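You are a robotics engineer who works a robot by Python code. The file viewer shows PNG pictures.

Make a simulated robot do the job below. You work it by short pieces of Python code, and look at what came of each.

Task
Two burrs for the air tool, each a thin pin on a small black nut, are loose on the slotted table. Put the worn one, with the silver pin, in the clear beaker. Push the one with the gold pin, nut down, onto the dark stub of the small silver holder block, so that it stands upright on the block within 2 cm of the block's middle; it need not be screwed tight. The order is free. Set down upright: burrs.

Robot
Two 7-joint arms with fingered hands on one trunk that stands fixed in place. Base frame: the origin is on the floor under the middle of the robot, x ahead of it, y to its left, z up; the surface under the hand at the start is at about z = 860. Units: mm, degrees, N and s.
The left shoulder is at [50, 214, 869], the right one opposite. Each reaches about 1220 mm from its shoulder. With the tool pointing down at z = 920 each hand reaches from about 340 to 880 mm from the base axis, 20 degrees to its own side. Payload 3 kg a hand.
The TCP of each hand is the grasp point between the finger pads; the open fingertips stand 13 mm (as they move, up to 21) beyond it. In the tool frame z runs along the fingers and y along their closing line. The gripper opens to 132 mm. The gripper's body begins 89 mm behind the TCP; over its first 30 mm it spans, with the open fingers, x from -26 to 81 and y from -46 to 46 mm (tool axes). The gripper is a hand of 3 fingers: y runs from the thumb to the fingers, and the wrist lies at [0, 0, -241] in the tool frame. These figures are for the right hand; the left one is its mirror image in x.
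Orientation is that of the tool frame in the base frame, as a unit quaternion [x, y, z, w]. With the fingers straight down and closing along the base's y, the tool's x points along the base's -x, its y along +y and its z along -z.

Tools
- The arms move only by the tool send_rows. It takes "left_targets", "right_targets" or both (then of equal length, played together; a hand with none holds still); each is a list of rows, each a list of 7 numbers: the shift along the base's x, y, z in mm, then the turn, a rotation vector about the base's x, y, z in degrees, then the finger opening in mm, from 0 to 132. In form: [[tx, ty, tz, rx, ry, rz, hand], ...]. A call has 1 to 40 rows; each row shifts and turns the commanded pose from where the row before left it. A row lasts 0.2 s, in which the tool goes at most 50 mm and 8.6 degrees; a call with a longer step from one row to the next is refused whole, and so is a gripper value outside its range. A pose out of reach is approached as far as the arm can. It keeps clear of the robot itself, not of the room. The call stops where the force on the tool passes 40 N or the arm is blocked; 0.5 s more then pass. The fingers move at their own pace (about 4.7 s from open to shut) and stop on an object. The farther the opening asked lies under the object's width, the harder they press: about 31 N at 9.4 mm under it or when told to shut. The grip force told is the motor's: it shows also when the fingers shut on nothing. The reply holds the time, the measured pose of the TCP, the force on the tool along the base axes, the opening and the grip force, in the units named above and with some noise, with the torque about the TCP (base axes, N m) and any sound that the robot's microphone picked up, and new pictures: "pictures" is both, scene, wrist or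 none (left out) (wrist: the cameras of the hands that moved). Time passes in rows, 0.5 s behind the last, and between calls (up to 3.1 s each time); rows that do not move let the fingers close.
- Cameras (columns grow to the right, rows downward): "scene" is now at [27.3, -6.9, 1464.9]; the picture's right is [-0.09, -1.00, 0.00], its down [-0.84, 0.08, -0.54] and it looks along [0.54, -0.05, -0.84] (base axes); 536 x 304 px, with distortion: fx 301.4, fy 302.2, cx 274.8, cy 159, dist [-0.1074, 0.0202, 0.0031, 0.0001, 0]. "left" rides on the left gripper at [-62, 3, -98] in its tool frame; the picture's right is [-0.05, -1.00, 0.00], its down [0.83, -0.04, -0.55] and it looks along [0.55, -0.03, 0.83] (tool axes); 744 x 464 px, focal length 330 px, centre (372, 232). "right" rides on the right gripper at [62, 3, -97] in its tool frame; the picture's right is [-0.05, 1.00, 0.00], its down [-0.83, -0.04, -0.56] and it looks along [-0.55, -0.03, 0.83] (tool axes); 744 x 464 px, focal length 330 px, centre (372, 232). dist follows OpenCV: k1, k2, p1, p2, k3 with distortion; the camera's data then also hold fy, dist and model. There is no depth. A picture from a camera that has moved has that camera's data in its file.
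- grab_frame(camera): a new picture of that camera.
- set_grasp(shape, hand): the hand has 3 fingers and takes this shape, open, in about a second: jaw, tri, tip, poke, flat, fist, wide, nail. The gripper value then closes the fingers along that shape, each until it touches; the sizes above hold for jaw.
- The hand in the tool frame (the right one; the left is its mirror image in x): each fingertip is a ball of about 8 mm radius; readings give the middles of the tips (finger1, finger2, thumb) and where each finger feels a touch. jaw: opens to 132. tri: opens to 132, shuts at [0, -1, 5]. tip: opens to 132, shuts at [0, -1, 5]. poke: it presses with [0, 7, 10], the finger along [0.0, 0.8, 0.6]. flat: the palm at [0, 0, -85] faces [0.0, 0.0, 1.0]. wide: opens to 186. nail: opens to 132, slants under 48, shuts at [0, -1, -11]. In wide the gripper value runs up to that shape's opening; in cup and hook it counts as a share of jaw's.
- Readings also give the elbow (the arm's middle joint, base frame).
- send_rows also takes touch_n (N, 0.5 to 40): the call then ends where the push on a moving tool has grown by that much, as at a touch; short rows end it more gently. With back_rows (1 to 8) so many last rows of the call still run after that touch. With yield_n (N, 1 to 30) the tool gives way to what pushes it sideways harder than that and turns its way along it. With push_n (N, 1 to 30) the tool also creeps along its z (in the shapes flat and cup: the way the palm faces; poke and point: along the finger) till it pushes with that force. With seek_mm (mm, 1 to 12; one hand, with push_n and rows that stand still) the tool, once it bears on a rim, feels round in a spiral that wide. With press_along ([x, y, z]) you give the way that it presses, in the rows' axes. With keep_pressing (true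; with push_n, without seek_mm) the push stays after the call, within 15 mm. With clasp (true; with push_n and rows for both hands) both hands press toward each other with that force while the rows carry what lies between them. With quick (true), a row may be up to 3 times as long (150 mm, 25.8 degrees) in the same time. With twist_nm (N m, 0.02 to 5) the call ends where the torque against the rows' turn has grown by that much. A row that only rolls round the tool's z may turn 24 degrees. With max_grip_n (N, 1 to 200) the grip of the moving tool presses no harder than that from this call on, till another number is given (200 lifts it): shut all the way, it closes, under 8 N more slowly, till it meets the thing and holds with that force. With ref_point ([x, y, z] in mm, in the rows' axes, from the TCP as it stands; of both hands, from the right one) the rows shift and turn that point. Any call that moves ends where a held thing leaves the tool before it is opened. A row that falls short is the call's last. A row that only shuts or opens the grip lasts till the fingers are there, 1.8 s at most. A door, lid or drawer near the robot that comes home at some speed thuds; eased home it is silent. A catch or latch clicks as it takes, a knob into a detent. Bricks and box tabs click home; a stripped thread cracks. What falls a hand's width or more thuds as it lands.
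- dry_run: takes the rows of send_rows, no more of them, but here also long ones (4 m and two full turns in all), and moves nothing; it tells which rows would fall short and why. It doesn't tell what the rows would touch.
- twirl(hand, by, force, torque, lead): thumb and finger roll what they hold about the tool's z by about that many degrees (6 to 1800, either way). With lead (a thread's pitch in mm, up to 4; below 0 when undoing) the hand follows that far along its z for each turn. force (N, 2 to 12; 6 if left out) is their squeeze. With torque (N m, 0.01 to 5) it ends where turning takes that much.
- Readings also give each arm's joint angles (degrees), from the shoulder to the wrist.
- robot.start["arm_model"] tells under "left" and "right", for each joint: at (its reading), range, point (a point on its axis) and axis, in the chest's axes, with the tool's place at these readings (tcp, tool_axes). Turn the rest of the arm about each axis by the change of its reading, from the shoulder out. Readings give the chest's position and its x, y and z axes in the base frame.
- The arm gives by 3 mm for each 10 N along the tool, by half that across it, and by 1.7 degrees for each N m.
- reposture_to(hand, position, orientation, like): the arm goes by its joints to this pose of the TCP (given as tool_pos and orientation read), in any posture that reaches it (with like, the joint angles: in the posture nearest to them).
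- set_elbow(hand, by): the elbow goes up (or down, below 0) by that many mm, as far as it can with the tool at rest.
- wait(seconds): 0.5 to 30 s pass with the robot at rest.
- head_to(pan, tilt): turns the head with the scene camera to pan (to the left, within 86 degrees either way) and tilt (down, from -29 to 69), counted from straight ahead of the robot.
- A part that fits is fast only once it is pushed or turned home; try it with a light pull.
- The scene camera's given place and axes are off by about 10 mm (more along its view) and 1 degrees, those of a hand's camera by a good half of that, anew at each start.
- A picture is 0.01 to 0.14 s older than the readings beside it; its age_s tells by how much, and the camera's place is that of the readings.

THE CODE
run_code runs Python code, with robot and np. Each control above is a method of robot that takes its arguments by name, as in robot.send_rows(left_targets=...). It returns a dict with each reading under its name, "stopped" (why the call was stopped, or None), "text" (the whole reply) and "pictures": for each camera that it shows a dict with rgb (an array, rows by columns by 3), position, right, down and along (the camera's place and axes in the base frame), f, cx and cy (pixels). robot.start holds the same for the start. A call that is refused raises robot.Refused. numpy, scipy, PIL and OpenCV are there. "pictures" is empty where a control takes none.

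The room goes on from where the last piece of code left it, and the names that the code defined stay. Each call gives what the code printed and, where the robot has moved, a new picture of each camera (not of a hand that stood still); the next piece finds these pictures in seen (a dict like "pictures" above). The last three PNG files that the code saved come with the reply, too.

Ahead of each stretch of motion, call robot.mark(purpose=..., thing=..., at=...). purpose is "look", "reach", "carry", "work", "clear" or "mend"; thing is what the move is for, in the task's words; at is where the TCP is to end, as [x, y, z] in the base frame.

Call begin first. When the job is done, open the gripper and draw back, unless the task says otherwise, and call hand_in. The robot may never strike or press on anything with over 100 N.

Request:
begin()

```text
The code runs in /workdir/runs/start0.
time_s: 0.0
left_tool_pos: [410.3, 148.7, 1227.2]
left_orientation: [0.0, 1.0, 0.0, 0.0]
left_force: [0.5, 0.1, -0.1]
left_wrist_torque: [0.01, 0.01, 0.02]
left_finger_gap: 132.0
left_finger_force: 0.0
left_shape: jaw
left_fingertips: [[-11.6, 73.9, 4.9], [12.3, 74.0, 4.5], [0.4, -74.9, 4.0]]
left_joint angles: [-10.7, -0.7, 0.2, 18.6, -0.5, 35.8, 100.5]
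left_elbow: [163.2, 195.0, 1510.7]
right_tool_pos: [485.3, -220.4, 1216.1]
right_orientation: [0.001, 1.0, 0.0, 0.0]
right_force: [0.5, 1.2, 0.6]
right_wrist_torque: [0.02, 0.0, -0.01]
right_finger_gap: 131.9
right_finger_force: 0.1
right_shape: jaw
right_fingertips: [[12.3, 73.9, 4.8], [-12.0, 74.6, 4.5], [0.4, -75.4, 3.3]]
right_joint angles: [-4.3, 2.6, 2.7, 16.0, -5.7, 36.0, -88.2]
right_elbow: [234.1, -229.0, 1501.1]
chest position: [0.2, 0.3, 953.6]
chest axes: [[1.0, 0.0, 0.0], [0.0, 1.0, 0.0], [0.0, 0.0, 1.0]]
head pan, tilt: [-5.1, 57.4]
at 0 s; pictures: scene, right, left
```

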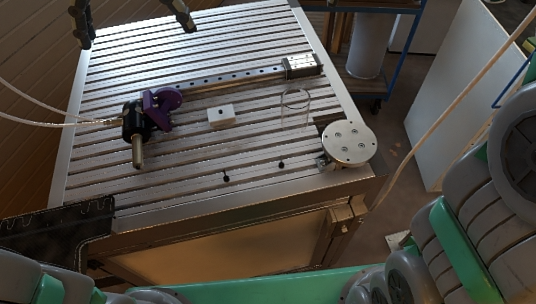

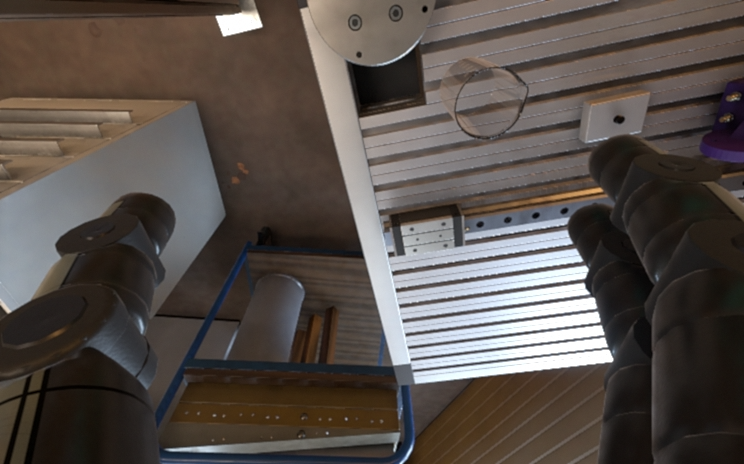

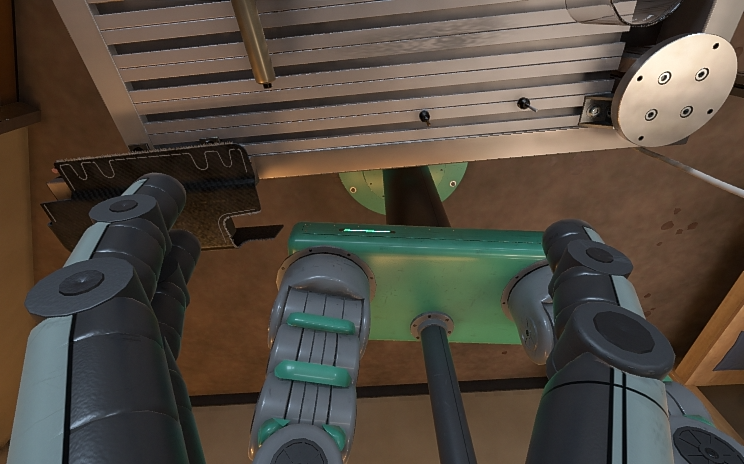

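```python
from PIL import Image
import cv2
S=robot.start
print(S.keys())
for k,p in S['pictures'].items():
    print(k,{a:(b if a!='rgb' else b.shape) for a,b in p.items()})
print(S['arm_model'])
def crop(p,box,sc,name):
    im=Image.fromarray(p['rgb']).crop(box)
    im=im.resize((im.width*sc,im.height*sc),Image.BICUBIC); im.save(name)
P=S['pictures']
crop(P['scene'],(180,60,380,200),6,'a.png')
crop(P['left'],(390,70,570,150),7,'b.png')
crop(P['right'],(420,30,680,170),5,'c.png')
```

```text
dict_keys(['stopped', 'text', 'time_s', 'left_tool_pos', 'left_orientation', 'left_force', 'left_wrist_torque', 'left_finger_gap', 'left_finger_force', 'left_shape', 'left_fingertips', 'left_joint angles', 'left_elbow', 'right_tool_pos', 'right_orientation', 'right_force', 'right_wrist_torque', 'right_finger_gap', 'right_finger_force', 'right_shape', 'right_fingertips', 'right_joint angles', 'right_elbow', 'chest position', 'chest axes', 'head pan, tilt', 'pictures', 'arm_model'])
scene {'position': array([  27.3,   -6.9, 1464.9]), 'right': array([-0.0893, -0.996 ,  0.    ]), 'down': array([-0.8395,  0.0753, -0.5381]), 'along': array([ 0.536 , -0.0481, -0.8429]), 'f': 301.4, 'cx': 274.8, 'cy': 159.0, 'fy': 302.2, 'dist': array([-1.074e-01,  2.020e-02,  3.100e-03,  1.000e-04,  0.000e+00]), 'model': 'radial', 'age_s': 0.051, 'rgb': (304, 536, 3)}
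right {'position': array([ 423.4, -218.3, 1312. ]), 'right': array([ 5.330e-02,  9.985e-01, -6.000e-04]), 'down': array([ 0.8305, -0.0439,  0.5552]), 'along': array([ 0.5544, -0.0301, -0.8317]), 'f': 329.6, 'cx': 372.0, 'cy': 232.0, 'age_s': 0.045, 'rgb': (464, 744, 3)}
left {'position': array([ 471.9,  152.6, 1325.8]), 'right': array([ 5.220e-02, -9.987e-01,  9.000e-04]), 'down': array([-0.83  , -0.0429,  0.5562]), 'along': array([-0.5554, -0.0298, -0.8311]), 'f': 329.6, 'cx': 372.0, 'cy': 232.0, 'age_s': 0.033, 'rgb': (464, 744, 3)}
{'left': {'at': [-10.66, -0.71, 0.22, 18.65, -0.46, 35.84, 100.53], 'range': [[-141.0, 141.0], [-24.0, 37.0], [-36.0, 36.0], [-17.0, 37.0], [-164.0, 164.0], [-39.0, 39.0], [-172.0, 172.0]], 'point': [[50.0, 213.8, -85.0], [47.2, 214.3, 151.5], [41.7, 215.6, 302.9], [163.4, 194.7, 557.9], [234.4, 181.5, 580.8], [410.1, 148.8, 515.3], [410.2, 148.8, 455.3]], 'axis': [[0.0, 0.0, 1.0], [0.5547, 2.9483, 0.0], [-1.9641, 0.3696, -0.0747], [0.7408, 3.9307, -0.0308], [-0.9374, 0.1743, -0.3014], [0.5485, 2.9494, -0.0002], [-0.0005, 0.0002, 1.0]], 'slides': [False, False, False, False, False, False, False], 'tcp': [410.2, 148.7, 274.0], 'tool_axes': [[-1.0, 0.0001, -0.0005], [0.0001, 1.0, -0.0002], [0.0005, -0.0002, -1.0]]}, 'right': {'at': [-4.32, 2.6, 2.74, 16.04, -5.72, 35.97, -88.19], 'range': [[-141.0, 141.0], [-24.0, 37.0], [-36.0, 36.0], [-17.0, 37.0], [-164.0, 164.0], [-39.0, 39.0], [-172.0, 172.0]], 'point': [[50.0, -213.7, -85.0], [60.3, -213.0, 151.1], [81.1, -215.0, 301.2], [234.6, -228.7, 544.9], [306.7, -226.4, 568.2], [485.4, -220.8, 503.6], [485.4, -220.8, 443.6]], 'axis': [[0.0, 0.0, -1.0], [-0.2262, 2.9915, 0.0], [1.9758, 0.1494, -0.2717], [-0.2483, 3.9742, 0.3791], [0.951, 0.0301, 0.3078], [-0.0948, 2.9985, -0.0001], [0.0001, 0.0, -1.0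]], 'slides': [False, False, False, False, False, False, False], 'tcp': [485.4, -220.8, 262.3], 'tool_axes': [[-1.0, 0.0, -0.0001], [0.0, 1.0, 0.0], [0.0001, 0.0, -1.0]]}}
at 0 s; pictures: a.png, b.png, c.png
```

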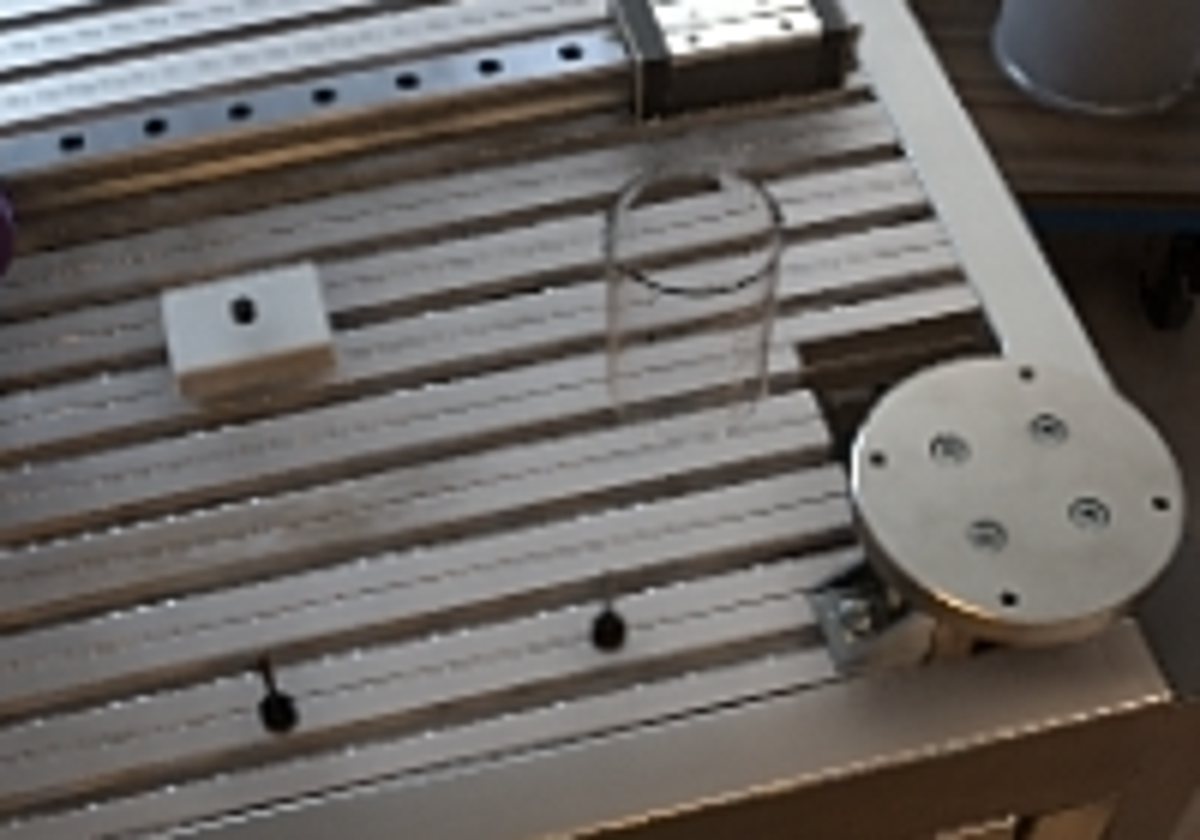

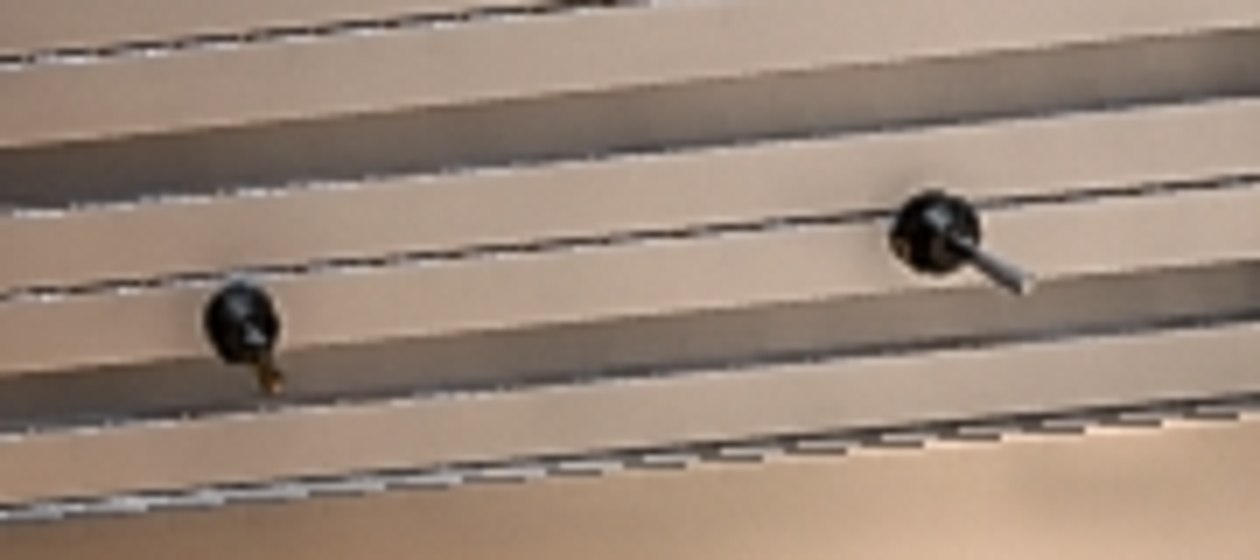

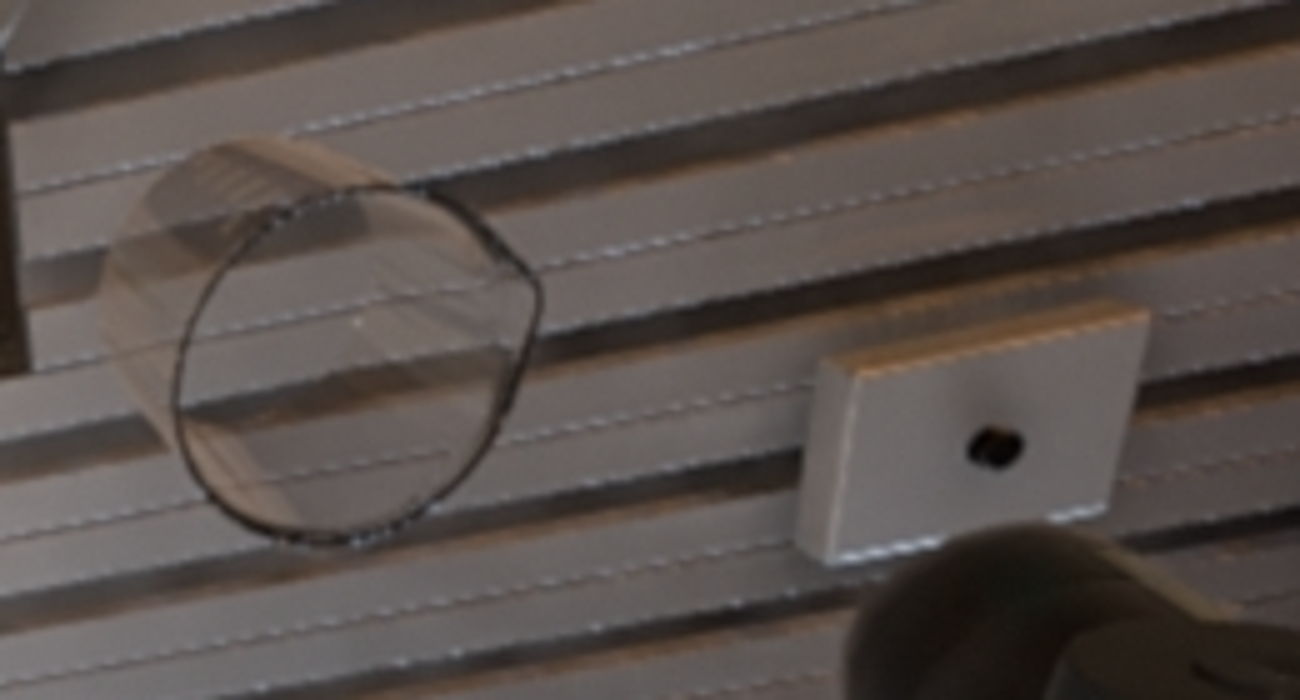

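```python
def ray(p,u,v):
    fy=p.get('fy',p['f'])
    if 'dist' in p:
        K=np.array([[p['f'],0,p['cx']],[0,fy,p['cy']],[0,0,1]])
        x,y=cv2.undistortPoints(np.array([[[u,v]]],float),K,np.array(p['dist'],float))[0,0]
    else:
        x=(u-p['cx'])/p['f']; y=(v-p['cy'])/fy
    d=x*np.array(p['right'])+y*np.array(p['down'])+np.array(p['along'])
    return np.array(p['position'],float),d/np.linalg.norm(d)
def onz(p,u,v,z):
    o,d=ray(p,u,v); return o+d*(z-o[2])/d[2]
def tri(*obs):
    A=np.zeros((3,3));b=np.zeros(3);R=[]
    for p,u,v in obs:
        o,d=ray(p,u,v);M=np.eye(3)-np.outer(d,d);A+=M;b+=M@o;R.append((o,M))
    x=np.linalg.solve(A,b)
    return x.round(1),[round(float(np.linalg.norm(M@(x-o))),1) for o,M in R]
def proj(p,X):
    d=np.array(X,float)-p['position']
    x=d@p['right']/(d@p['along']);y=d@p['down']/(d@p['along'])
    if 'dist' in p:
        k1,k2,p1,p2,k3=p['dist'];r2=x*x+y*y;s=1+k1*r2+k2*r2*r2
        x,y=x*s+2*p1*x*y+p2*(r2+2*x*x),y*s+p1*(r2+2*y*y)+2*p2*x*y
    return np.array([p['cx']+p['f']*x,p['cy']+p.get('fy',p['f'])*y])
sc,L,Rr=P['scene'],P['left'],P['right']
s=lambda x,y:(sc,180+x/6,60+y/6)
l=lambda x,y:(L,390+x/7,70+y/7)
r=lambda x,y:(Rr,420+x/5,30+y/5)
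print('gold nut',tri(s(278,712),l(242,322)),'tip',tri(s(266,655),l(273,387)))
print('silver nut',tri(s(608,630),l(936,232)),'tip',tri(s(608,570),l(1025,288)))
print('stub',tri(s(243,310),r(995,447)))
for a,b in [((162,292),(1108,512)),((316,262),(832,560)),((333,343),(856,375)),((177,377),(1148,315))]:
    print('corner',tri(s(*a),r(*b)))
print('beaker rim',tri(s(694,230),r(352,365)))
for z in (850,860,870):
    print(z,onz(*s(278,712),z),onz(*l(242,322),z),onz(*s(608,630),z),onz(*l(936,232),z))
crop(P['scene'],(0,0,536,304),3,'a.png')
crop(P['left'],(0,0,744,464),2,'b.png')
crop(P['right'],(0,0,744,464),2,'c.png')
```

```text
gold nut (array([360.3,  74.1, 873.7]), [2.0, 2.0]) tip (array([360. ,  73.4, 915.1]), [2.8, 2.8])
silver nut (array([383.6, -52.4, 875.3]), [1.8, 1.8]) tip (array([383.6, -51.7, 917. ]), [1.8, 1.8])
stub (array([552. ,  86.3, 885.7]), [1.3, 1.3])
corner (array([570.7, 123. , 882. ]), [2.5, 2.5])
corner (array([580.1,  55.5, 882.7]), [1.8, 1.8])
corner (array([533.7,  48.6, 881.1]), [1.2, 1.2])
corner (array([522.7, 114.9, 880.8]), [2.1, 2.1])
beaker rim (array([508.5, -99.9, 958. ]), [2.0, 2.0])
850 [374.4651389   75.34515166 850.        ] [353.74440029  71.96659125 850.        ] [400.02219324 -56.0255449  850.        ] [377.98498412 -61.99508196 850.        ]
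860 [368.81925926  74.00761463 860.        ] [356.22770419  73.66128248 860.        ] [393.96068416 -55.22662565 860.        ] [379.958818   -57.48488687 860.        ]
870 [363.17337962  72.67007761 870.        ] [358.71100809  75.35597371 870.        ] [387.89917508 -54.4277064  870.        ] [381.93265188 -52.97469179 870.        ]
at 0 s; pictures: a.png, b.png, c.png
```

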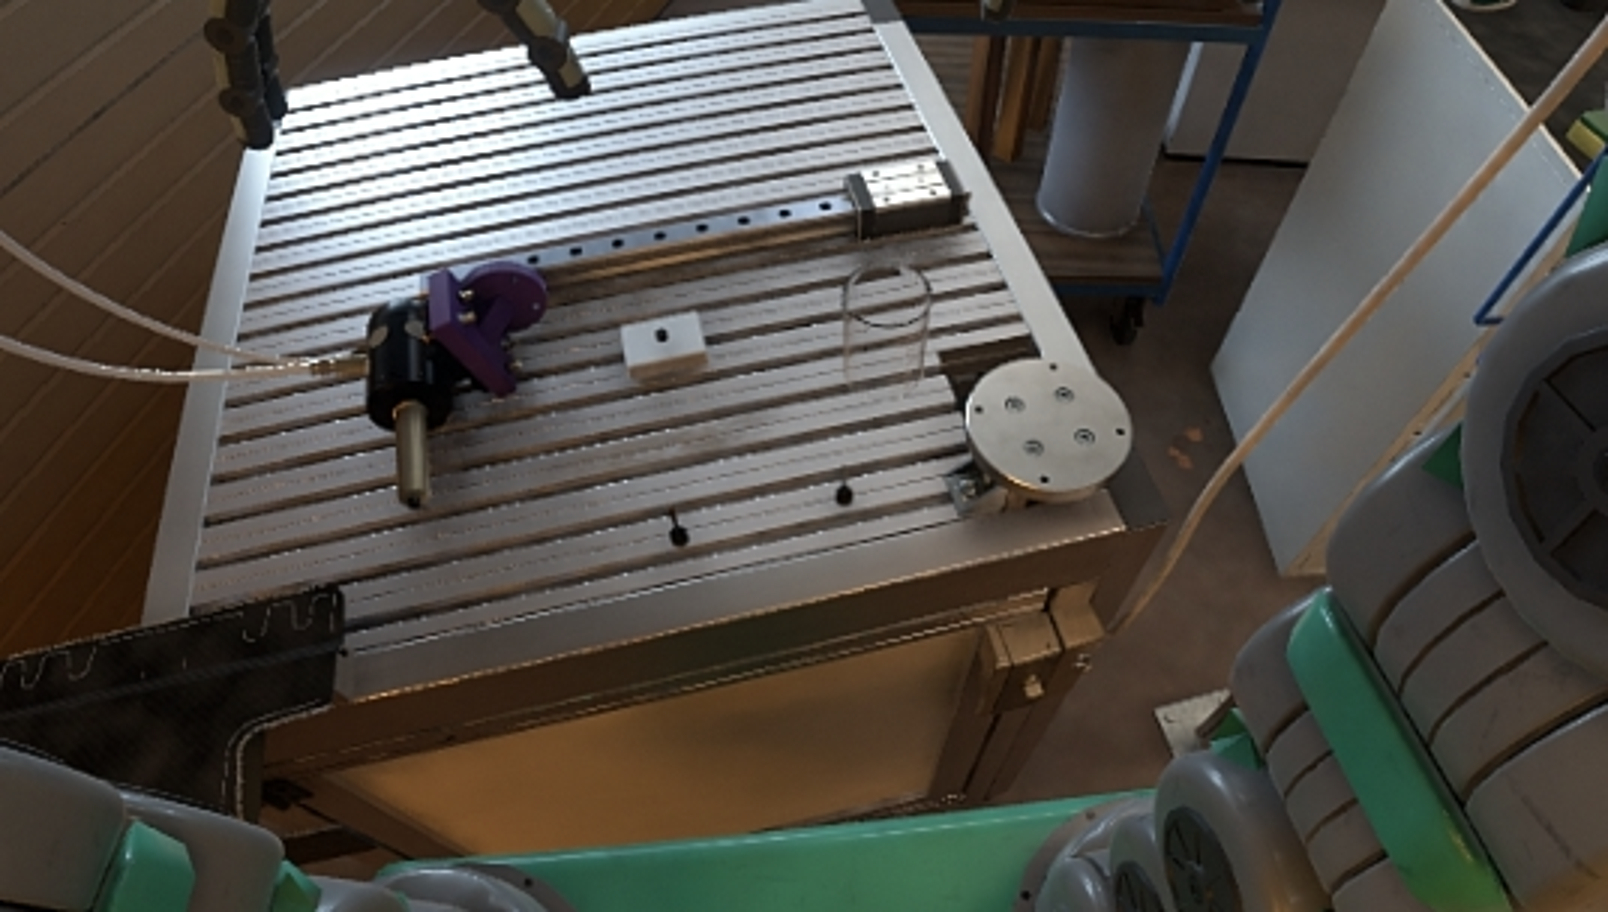

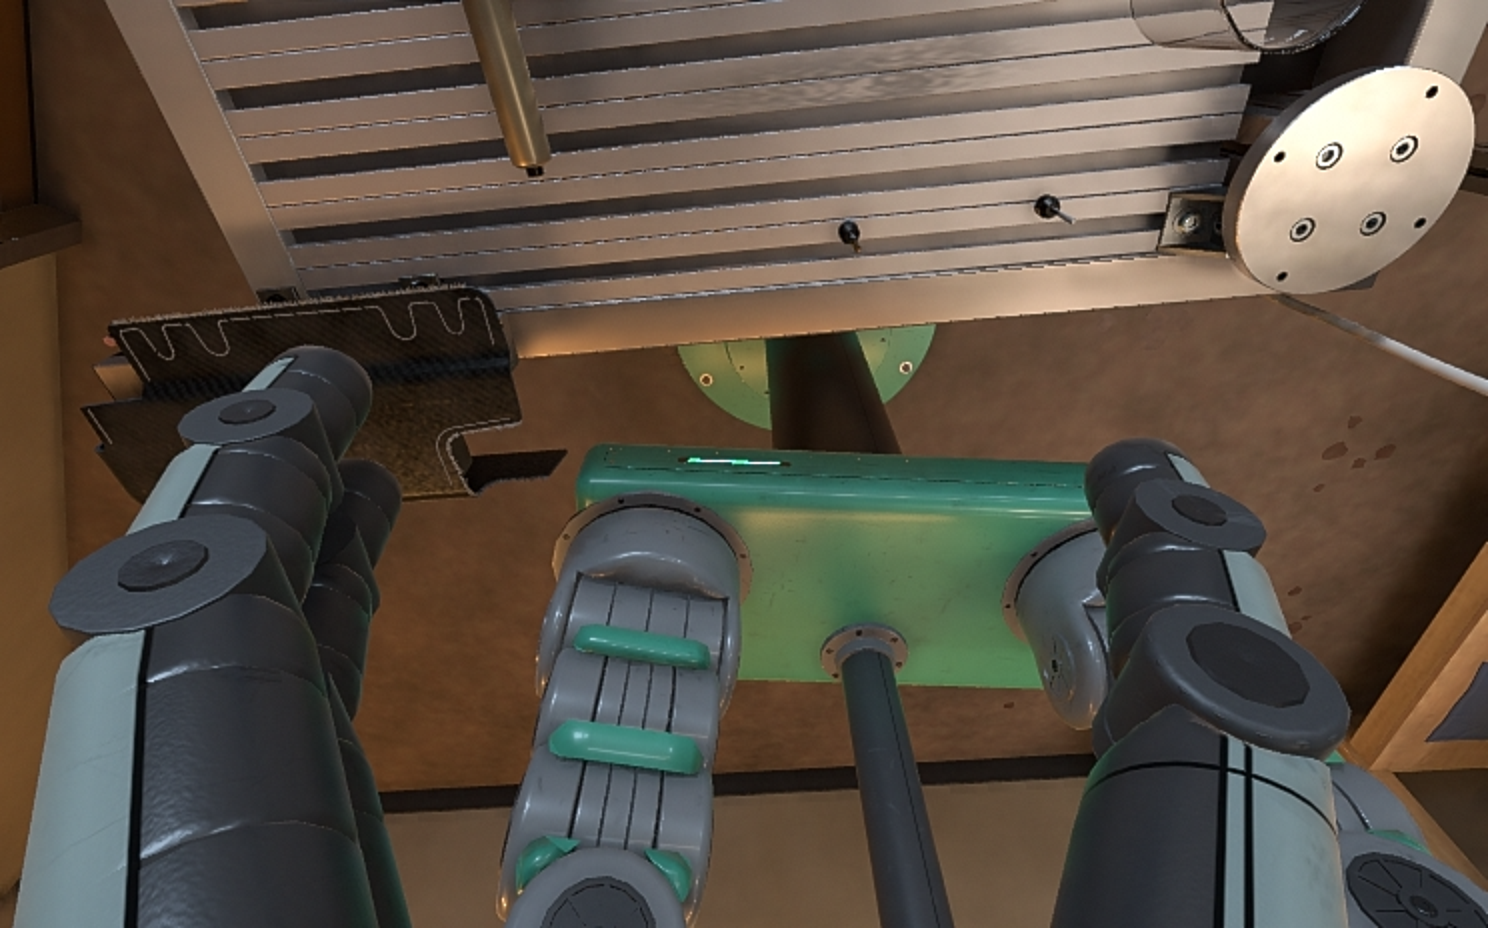

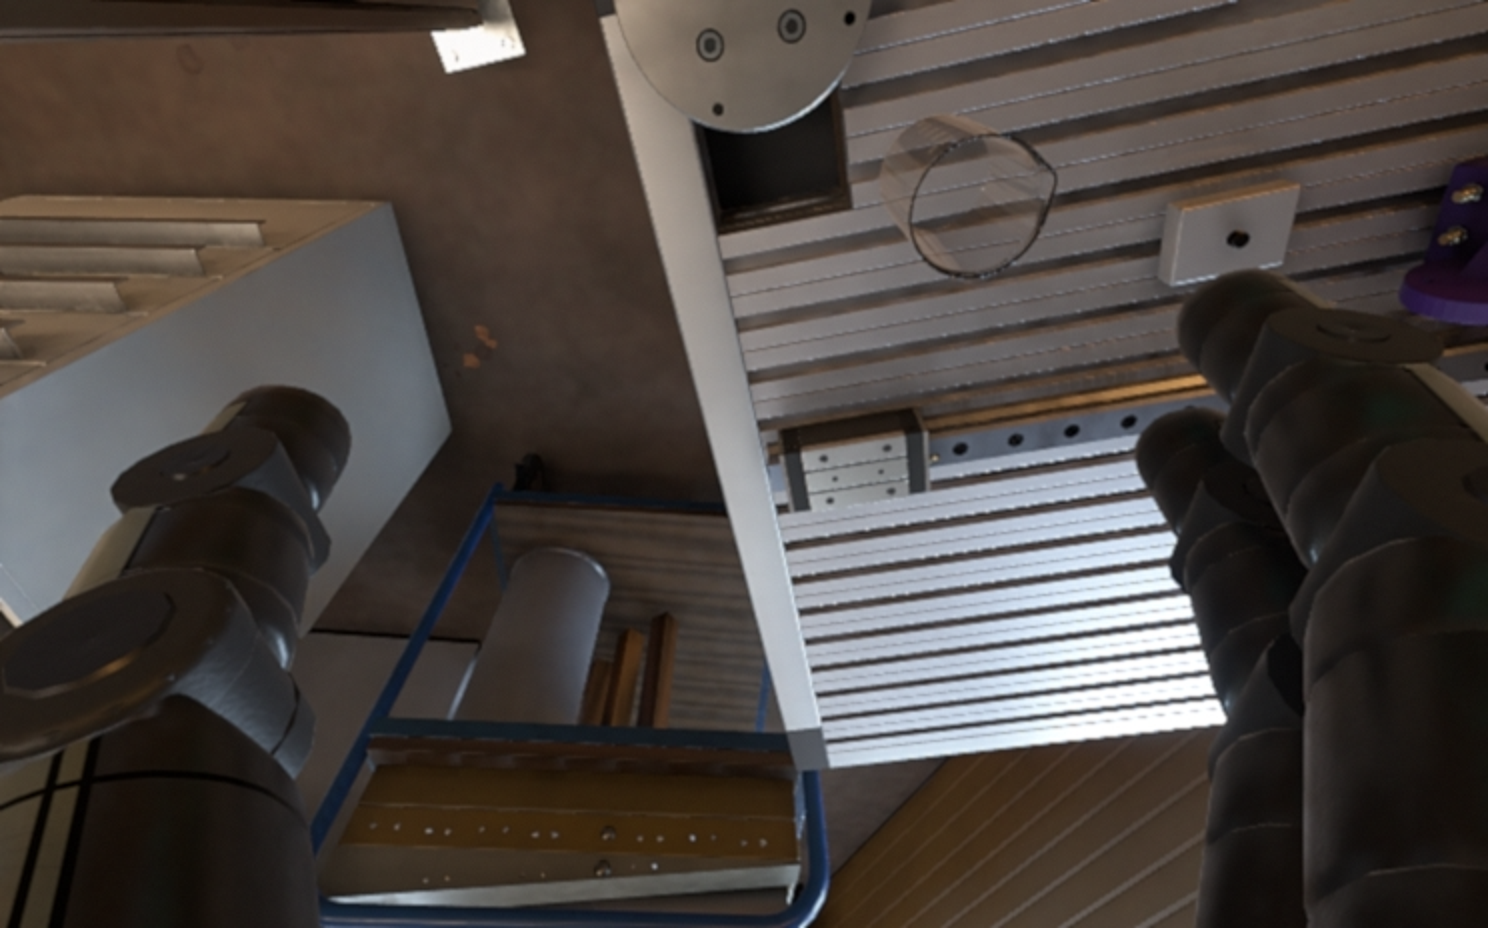

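```python
def avg(cam,n=6):
    fr=[robot.grab_frame(camera=cam) for _ in range(n)]
    ps=[f['pictures'][cam] for f in fr]
    p=dict(ps[-1]); p['rgb']=np.mean([q['rgb'].astype(float) for q in ps],0).round().astype(np.uint8)
    for k in ('position','right','down','along'): p[k]=np.mean([q[k] for q in ps],0)
    p['reads']=fr
    return p
sc0,L0,R0=avg('scene'),avg('left'),avg('right')
print(sc0['reads'][-1]['text'])
rim=[(178,400),(195,320),(240,245),(300,205),(370,187),(430,195),(520,375),(490,450),(440,500),(390,530),(330,542),(270,535),(215,500),(187,460)]
def fitc(pts):
    pts=np.array(pts)[:,:2];A=np.c_[2*pts,np.ones(len(pts))];c=np.linalg.lstsq(A,(pts**2).sum(1),rcond=None)[0]
    rr=np.sqrt(c[2]+c[0]**2+c[1]**2);return c[:2].round(1),round(rr,1),(np.linalg.norm(pts-c[:2],axis=1)-rr).round(1)
for z in (945,950,955,960):
    print(z,fitc([onz(*r(*q),z) for q in rim]))
    print('   scene',fitc([onz(*s(*q),z) for q in [(608,245),(620,195),(660,172),(740,175),(780,220),(765,268),(705,292),(645,280)]]))
base=[(103,290),(120,235),(160,180),(205,148),(255,135),(105,330)]
print('base',fitc([onz(*r(*q),860) for q in base]))
s3=lambda x,y:(sc,x/3,y/3); l2=lambda x,y:(L,x/2,y/2); r2=lambda x,y:(Rr,x/2,y/2)
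print('disc hole',tri(s3(978,410),l2(1280,157),r2(850,18)),tri(s3(1053,367),l2(1432,92),r2(718,109)),tri(s3(1045,479),l2(1282,276)),tri(s3(1120,432),l2(1420,223)))
print('disc bolts',tri(s3(1015,405),l2(1328,155),r2(791,26)),tri(s3(1064,394),l2(1403,148),r2(710,44)))
print('air tool tip',tri(s3(414,500),l2(535,172)))
crop(sc0,(180,60,380,200),6,'a.png')
crop(L0,(390,70,570,150),7,'b.png')
crop(R0,(420,30,680,170),5,'c.png')
```

```text
taken
945 (array([512.3, -97.5]), np.float64(36.5), array([-0.2, -0.2,  0.9,  0.3, -0.3, -0.7, -0.3,  0.7,  0.2,  0.3, -0.4,
       -0.3, -0.2,  0.3]))
   scene (array([ 523.9, -101.2]), np.float64(34.4), array([ 1. , -0.3, -1. ,  0.9,  0. , -0.3, -0.4, -0.1]))
950 (array([511.1, -99.1]), np.float64(36.0), array([-0.2, -0.2,  0.9,  0.3, -0.3, -0.7, -0.3,  0.7,  0.2,  0.3, -0.4,
       -0.3, -0.2,  0.3]))
   scene (array([ 519.2, -100.2]), np.float64(34.1), array([ 1. , -0.3, -1. ,  0.9,  0. , -0.3, -0.4, -0.1]))
955 (array([ 509.9, -100.8]), np.float64(35.5), array([-0.2, -0.2,  0.9,  0.2, -0.3, -0.7, -0.3,  0.7,  0.2,  0.3, -0.4,
       -0.3, -0.2,  0.3]))
   scene (array([514.4, -99.3]), np.float64(33.7), array([ 1. , -0.3, -1. ,  0.9,  0. , -0.3, -0.4, -0.1]))
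960 (array([ 508.7, -102.4]), np.float64(35.0), array([-0.2, -0.2,  0.9,  0.2, -0.3, -0.6, -0.3,  0.6,  0.2,  0.3, -0.4,
       -0.3, -0.2,  0.3]))
   scene (array([509.6, -98.4]), np.float64(33.4), array([ 1. , -0.3, -1. ,  0.9,  0. , -0.3, -0.3, -0.1]))
base (array([510.7, -99.9]), np.float64(35.4), array([ 0.2, -0.1, -0.1,  0.1, -0. , -0.1]))
disc hole (array([ 425.1, -162. ,  912. ]), [3.4, 2.4, 3.5]) (array([ 461.9, -230.4,  911.4]), [4.2, 3.1, 4.3]) (array([ 358.4, -194.7,  916.7]), [2.4, 2.4]) (array([ 394.1, -260.9,  917. ]), [2.3, 2.3])
disc bolts (array([ 427.4, -191.3,  910.9]), [4.0, 3.2, 4.0]) (array([ 433.3, -232. ,  912. ]), [4.6, 3.6, 5.0])
air tool tip (array([392.5, 269.7, 902.4]), [3.0, 3.0])
at 0 s; pictures: a.png, b.png, c.png
```

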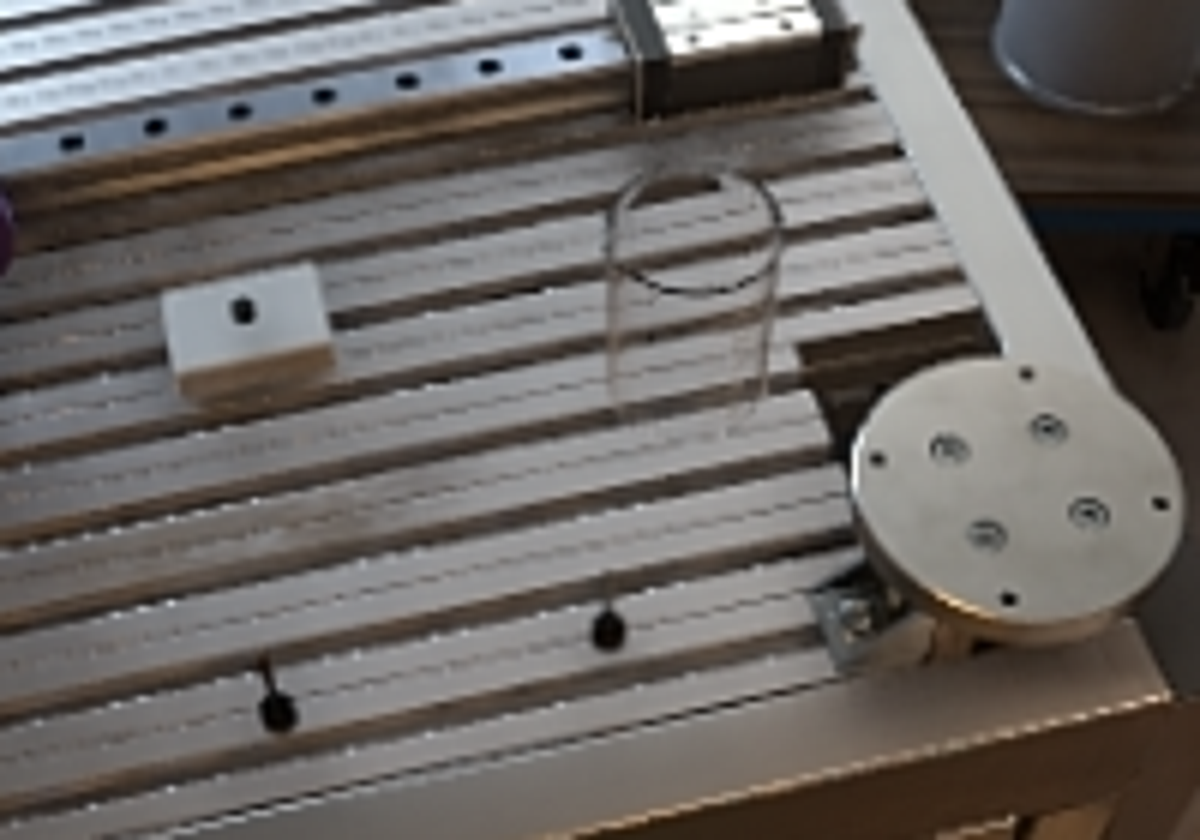

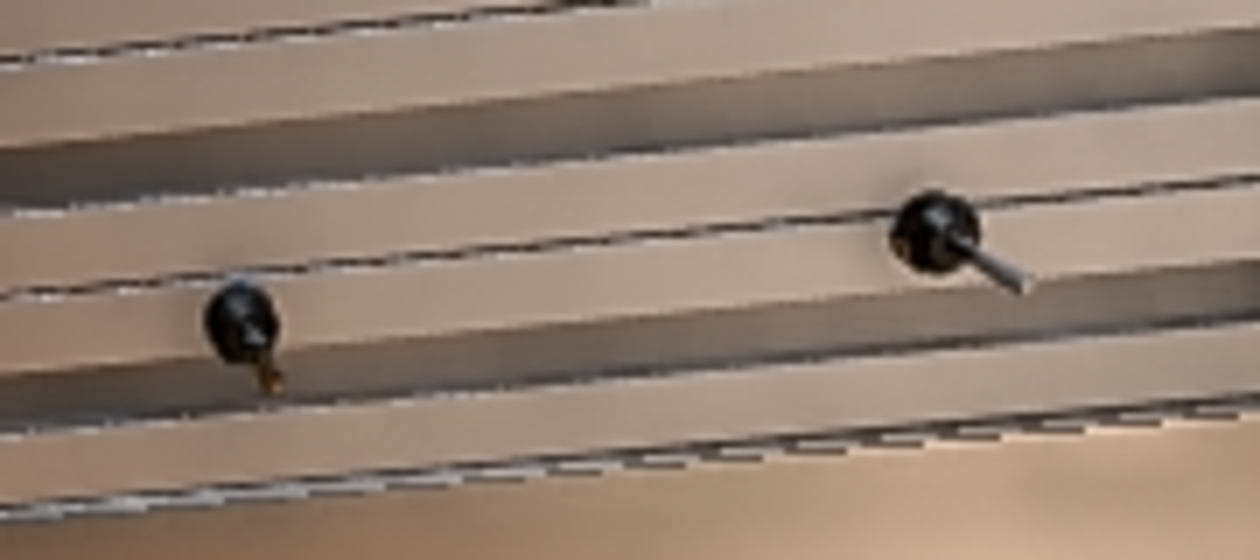

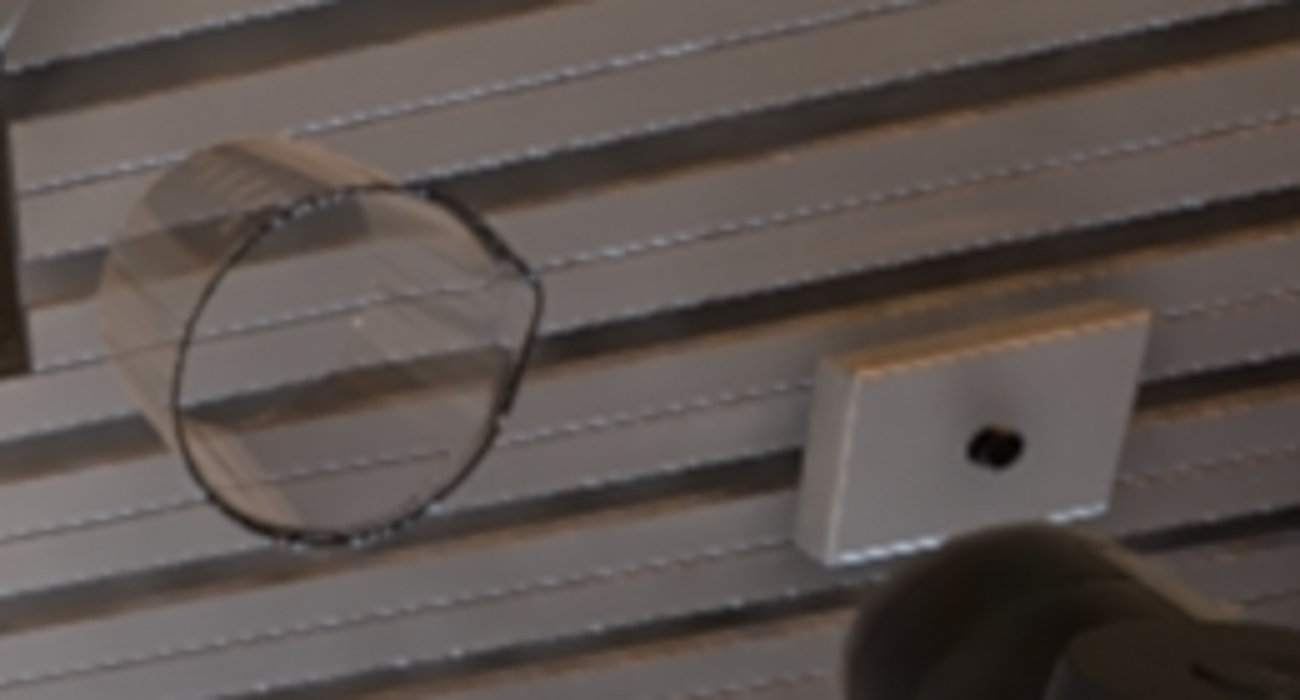

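```python
from scipy.spatial.transform import Rotation as Rot
def dry(hand,start,pts,g=40):
    rows=[];c=np.array(start,float)
    for q in pts:
        rows.append(list(np.array(q[:3])-c)+list(q[3:] if len(q)>3 else [0,0,0])+[g]);c=np.array(q[:3],float)
    rows=[[float(x) for x in w] for w in rows]
    print(robot.dry_run(**{hand+'_targets':rows})['text'])
dry('left',S['left_tool_pos'],[(360,74,980),(360,74,872),(360,74,920),(552,86,920),(552,86,892),(552,86,1000)])
dry('left',S['left_tool_pos'],[(384,-52,980),(384,-52,905),(384,-52,1030),(510,-100,1030),(510,-100,905)])
dry('right',S['right_tool_pos'],[(384,-52,980),(384,-52,905),(384,-52,1030),(510,-100,1030),(510,-100,905)])
```

```text
every row is in reach
left fingertips at the last pose, as now bent (base frame): [[564.0, 160.0, 996.0], [540.0, 160.0, 995.0], [552.0, 11.0, 997.0]]
left hand would fall short: row 4, 5 (row 4: the arm would meet the other arm; short by 11.0 mm and 0.0 degrees; another posture of the arm reaches the last pose)
left fingertips at the last pose, as now bent (base frame): [[522.0, -26.0, 901.0], [498.0, -26.0, 900.0], [510.0, -175.0, 902.0]]
every row is in reach
right fingertips at the last pose, as now bent (base frame): [[498.0, -26.0, 900.0], [522.0, -26.0, 900.0], [510.0, -175.0, 901.0]]
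at 0 s; pictures: scene
```

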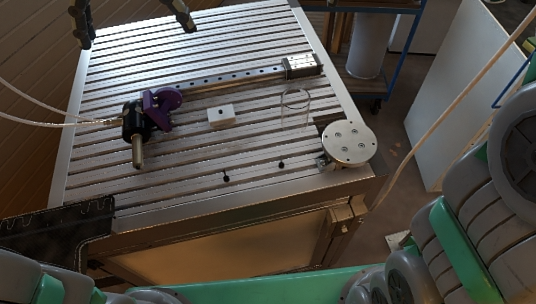

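```python
robot.mark(purpose="reach",thing="worn burr with the silver pin",at=[384,-52,912])
o=robot.set_grasp(shape='tip',hand='right')
print(o['text'])
```

```text
time_s: 0.9
left_tool_pos: [410.3, 148.7, 1227.3]
left_orientation: [0.0, 1.0, 0.0, 0.0]
left_force: [-0.3, 0.1, 0.4]
left_wrist_torque: [-0.06, 0.01, -0.03]
left_finger_gap: 132.0
left_finger_force: 0.0
left_shape: jaw
left_fingertips: [[-11.6, 73.9, 4.9], [12.3, 74.0, 4.5], [0.4, -74.9, 4.0]]
left_joint angles: [-10.7, -0.7, 0.2, 18.6, -0.5, 35.8, 100.5]
left_elbow: [163.2, 195.0, 1510.7]
right_tool_pos: [485.3, -220.4, 1216.1]
right_orientation: [0.001, 1.0, 0.0, 0.0]
right_force: [0.5, -0.4, 1.0]
right_wrist_torque: [0.03, 0.01, 0.01]
right_finger_gap: 131.9
right_finger_force: 0.0
right_shape: tip
right_fingertips: [[12.3, 73.9, 4.8], [-12.0, 74.6, 4.5], [0.4, -75.4, 3.3]]
right_joint angles: [-4.3, 2.6, 2.7, 16.0, -5.7, 36.0, -88.2]
right_elbow: [234.1, -229.0, 1501.1]
chest position: [0.2, 0.3, 953.6]
chest axes: [[1.0, 0.0, 0.0], [0.0, 1.0, 0.0], [0.0, 0.0, 1.0]]
head pan, tilt: [-5.1, 57.4]
at 1 s; pictures: scene
```

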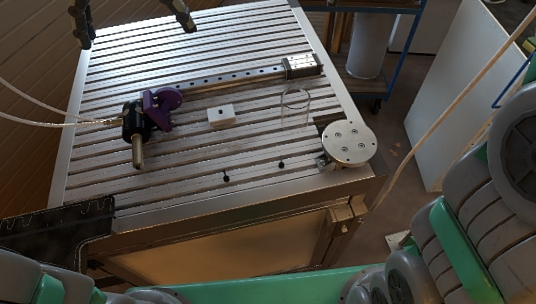

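```python
cmd={'left':np.array(S['left_tool_pos'],float),'right':np.array(S['right_tool_pos'],float)}
log=[]
def show(o,h):
    print('stopped:',o['stopped'],'t',o['time_s'])
    for k in o:
        if k.startswith(h+'_') and k not in (h+'_elbow',h+'_shape'): print(' ',k,o[k])
    for ln in o['text'].split('\n'):
        if not ln.startswith(('left_','right_','chest','head','time')): print(' #',ln)
def path_rows(start,pts,n,g,rot=(0,0,0)):
    pts=np.array([start]+[list(p) for p in pts],float)
    if len(pts)>2:
        for _ in range(3):
            q=[pts[0]]
            for i in range(len(pts)-1):
                a,b=pts[i],pts[i+1]
                if i>0:q.append(.75*a+.25*b)
                if i<len(pts)-2:q.append(.25*a+.75*b)
            q.append(pts[-1]);pts=np.array(q)
    d=np.r_[0,np.cumsum(np.linalg.norm(np.diff(pts,axis=0),axis=1))]
    t=np.linspace(0,1,n+1);u=t*t*(3-2*t)
    X=np.c_[[np.interp(u*d[-1],d,pts[:,k]) for k in range(3)]].T
    return [[float(v) for v in list(X[i+1]-X[i])+list(np.array(rot)*(u[i+1]-u[i]))+[g]] for i in range(n)]
def go(h,pts,n,g,rot=(0,0,0),extra=0,**kw):
    rows=path_rows(cmd[h],pts,n,g,rot)+[[0,0,0,0,0,0,g]]*extra
    o=robot.send_rows(**{h+'_targets':rows},**kw)
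    cmd[h]=np.array(pts[-1],float) if o['stopped'] is None else np.array(o[h+'_tool_pos'],float)
    log.append(o);show(o,h);return o
o=go('right',[(384,-52,1010)],18,30)
R1=avg('right',4);L1=avg('left',4);sc1=avg('scene',4)
crop(L1,(372,0,744,232),4,'a.png');crop(sc1,(180,0,420,200),5,'b.png');crop(R1,(0,0,744,464),2,'c.png')
```

```text
stopped: None t 5.0
  right_tool_pos [384.1, -51.7, 1012.1]
  right_orientation [0.001, 1.0, 0.0, 0.0]
  right_force [-0.9, -0.5, -0.6]
  right_wrist_torque [0.02, -0.02, 0.04]
  right_finger_gap 29.8
  right_finger_force 0.1
  right_fingertips [[12.0, 23.5, 4.9], [-11.1, 23.1, 4.4], [0.1, -24.1, 3.8]]
  right_joint angles [-22.9, -0.6, -4.8, 29.6, 10.7, 21.2, -72.2]
 # right joints allow a turn about the tool's z of: [150.0, -150.0]
at 5 s; pictures: scene, right, a.png, b.png, c.png
```

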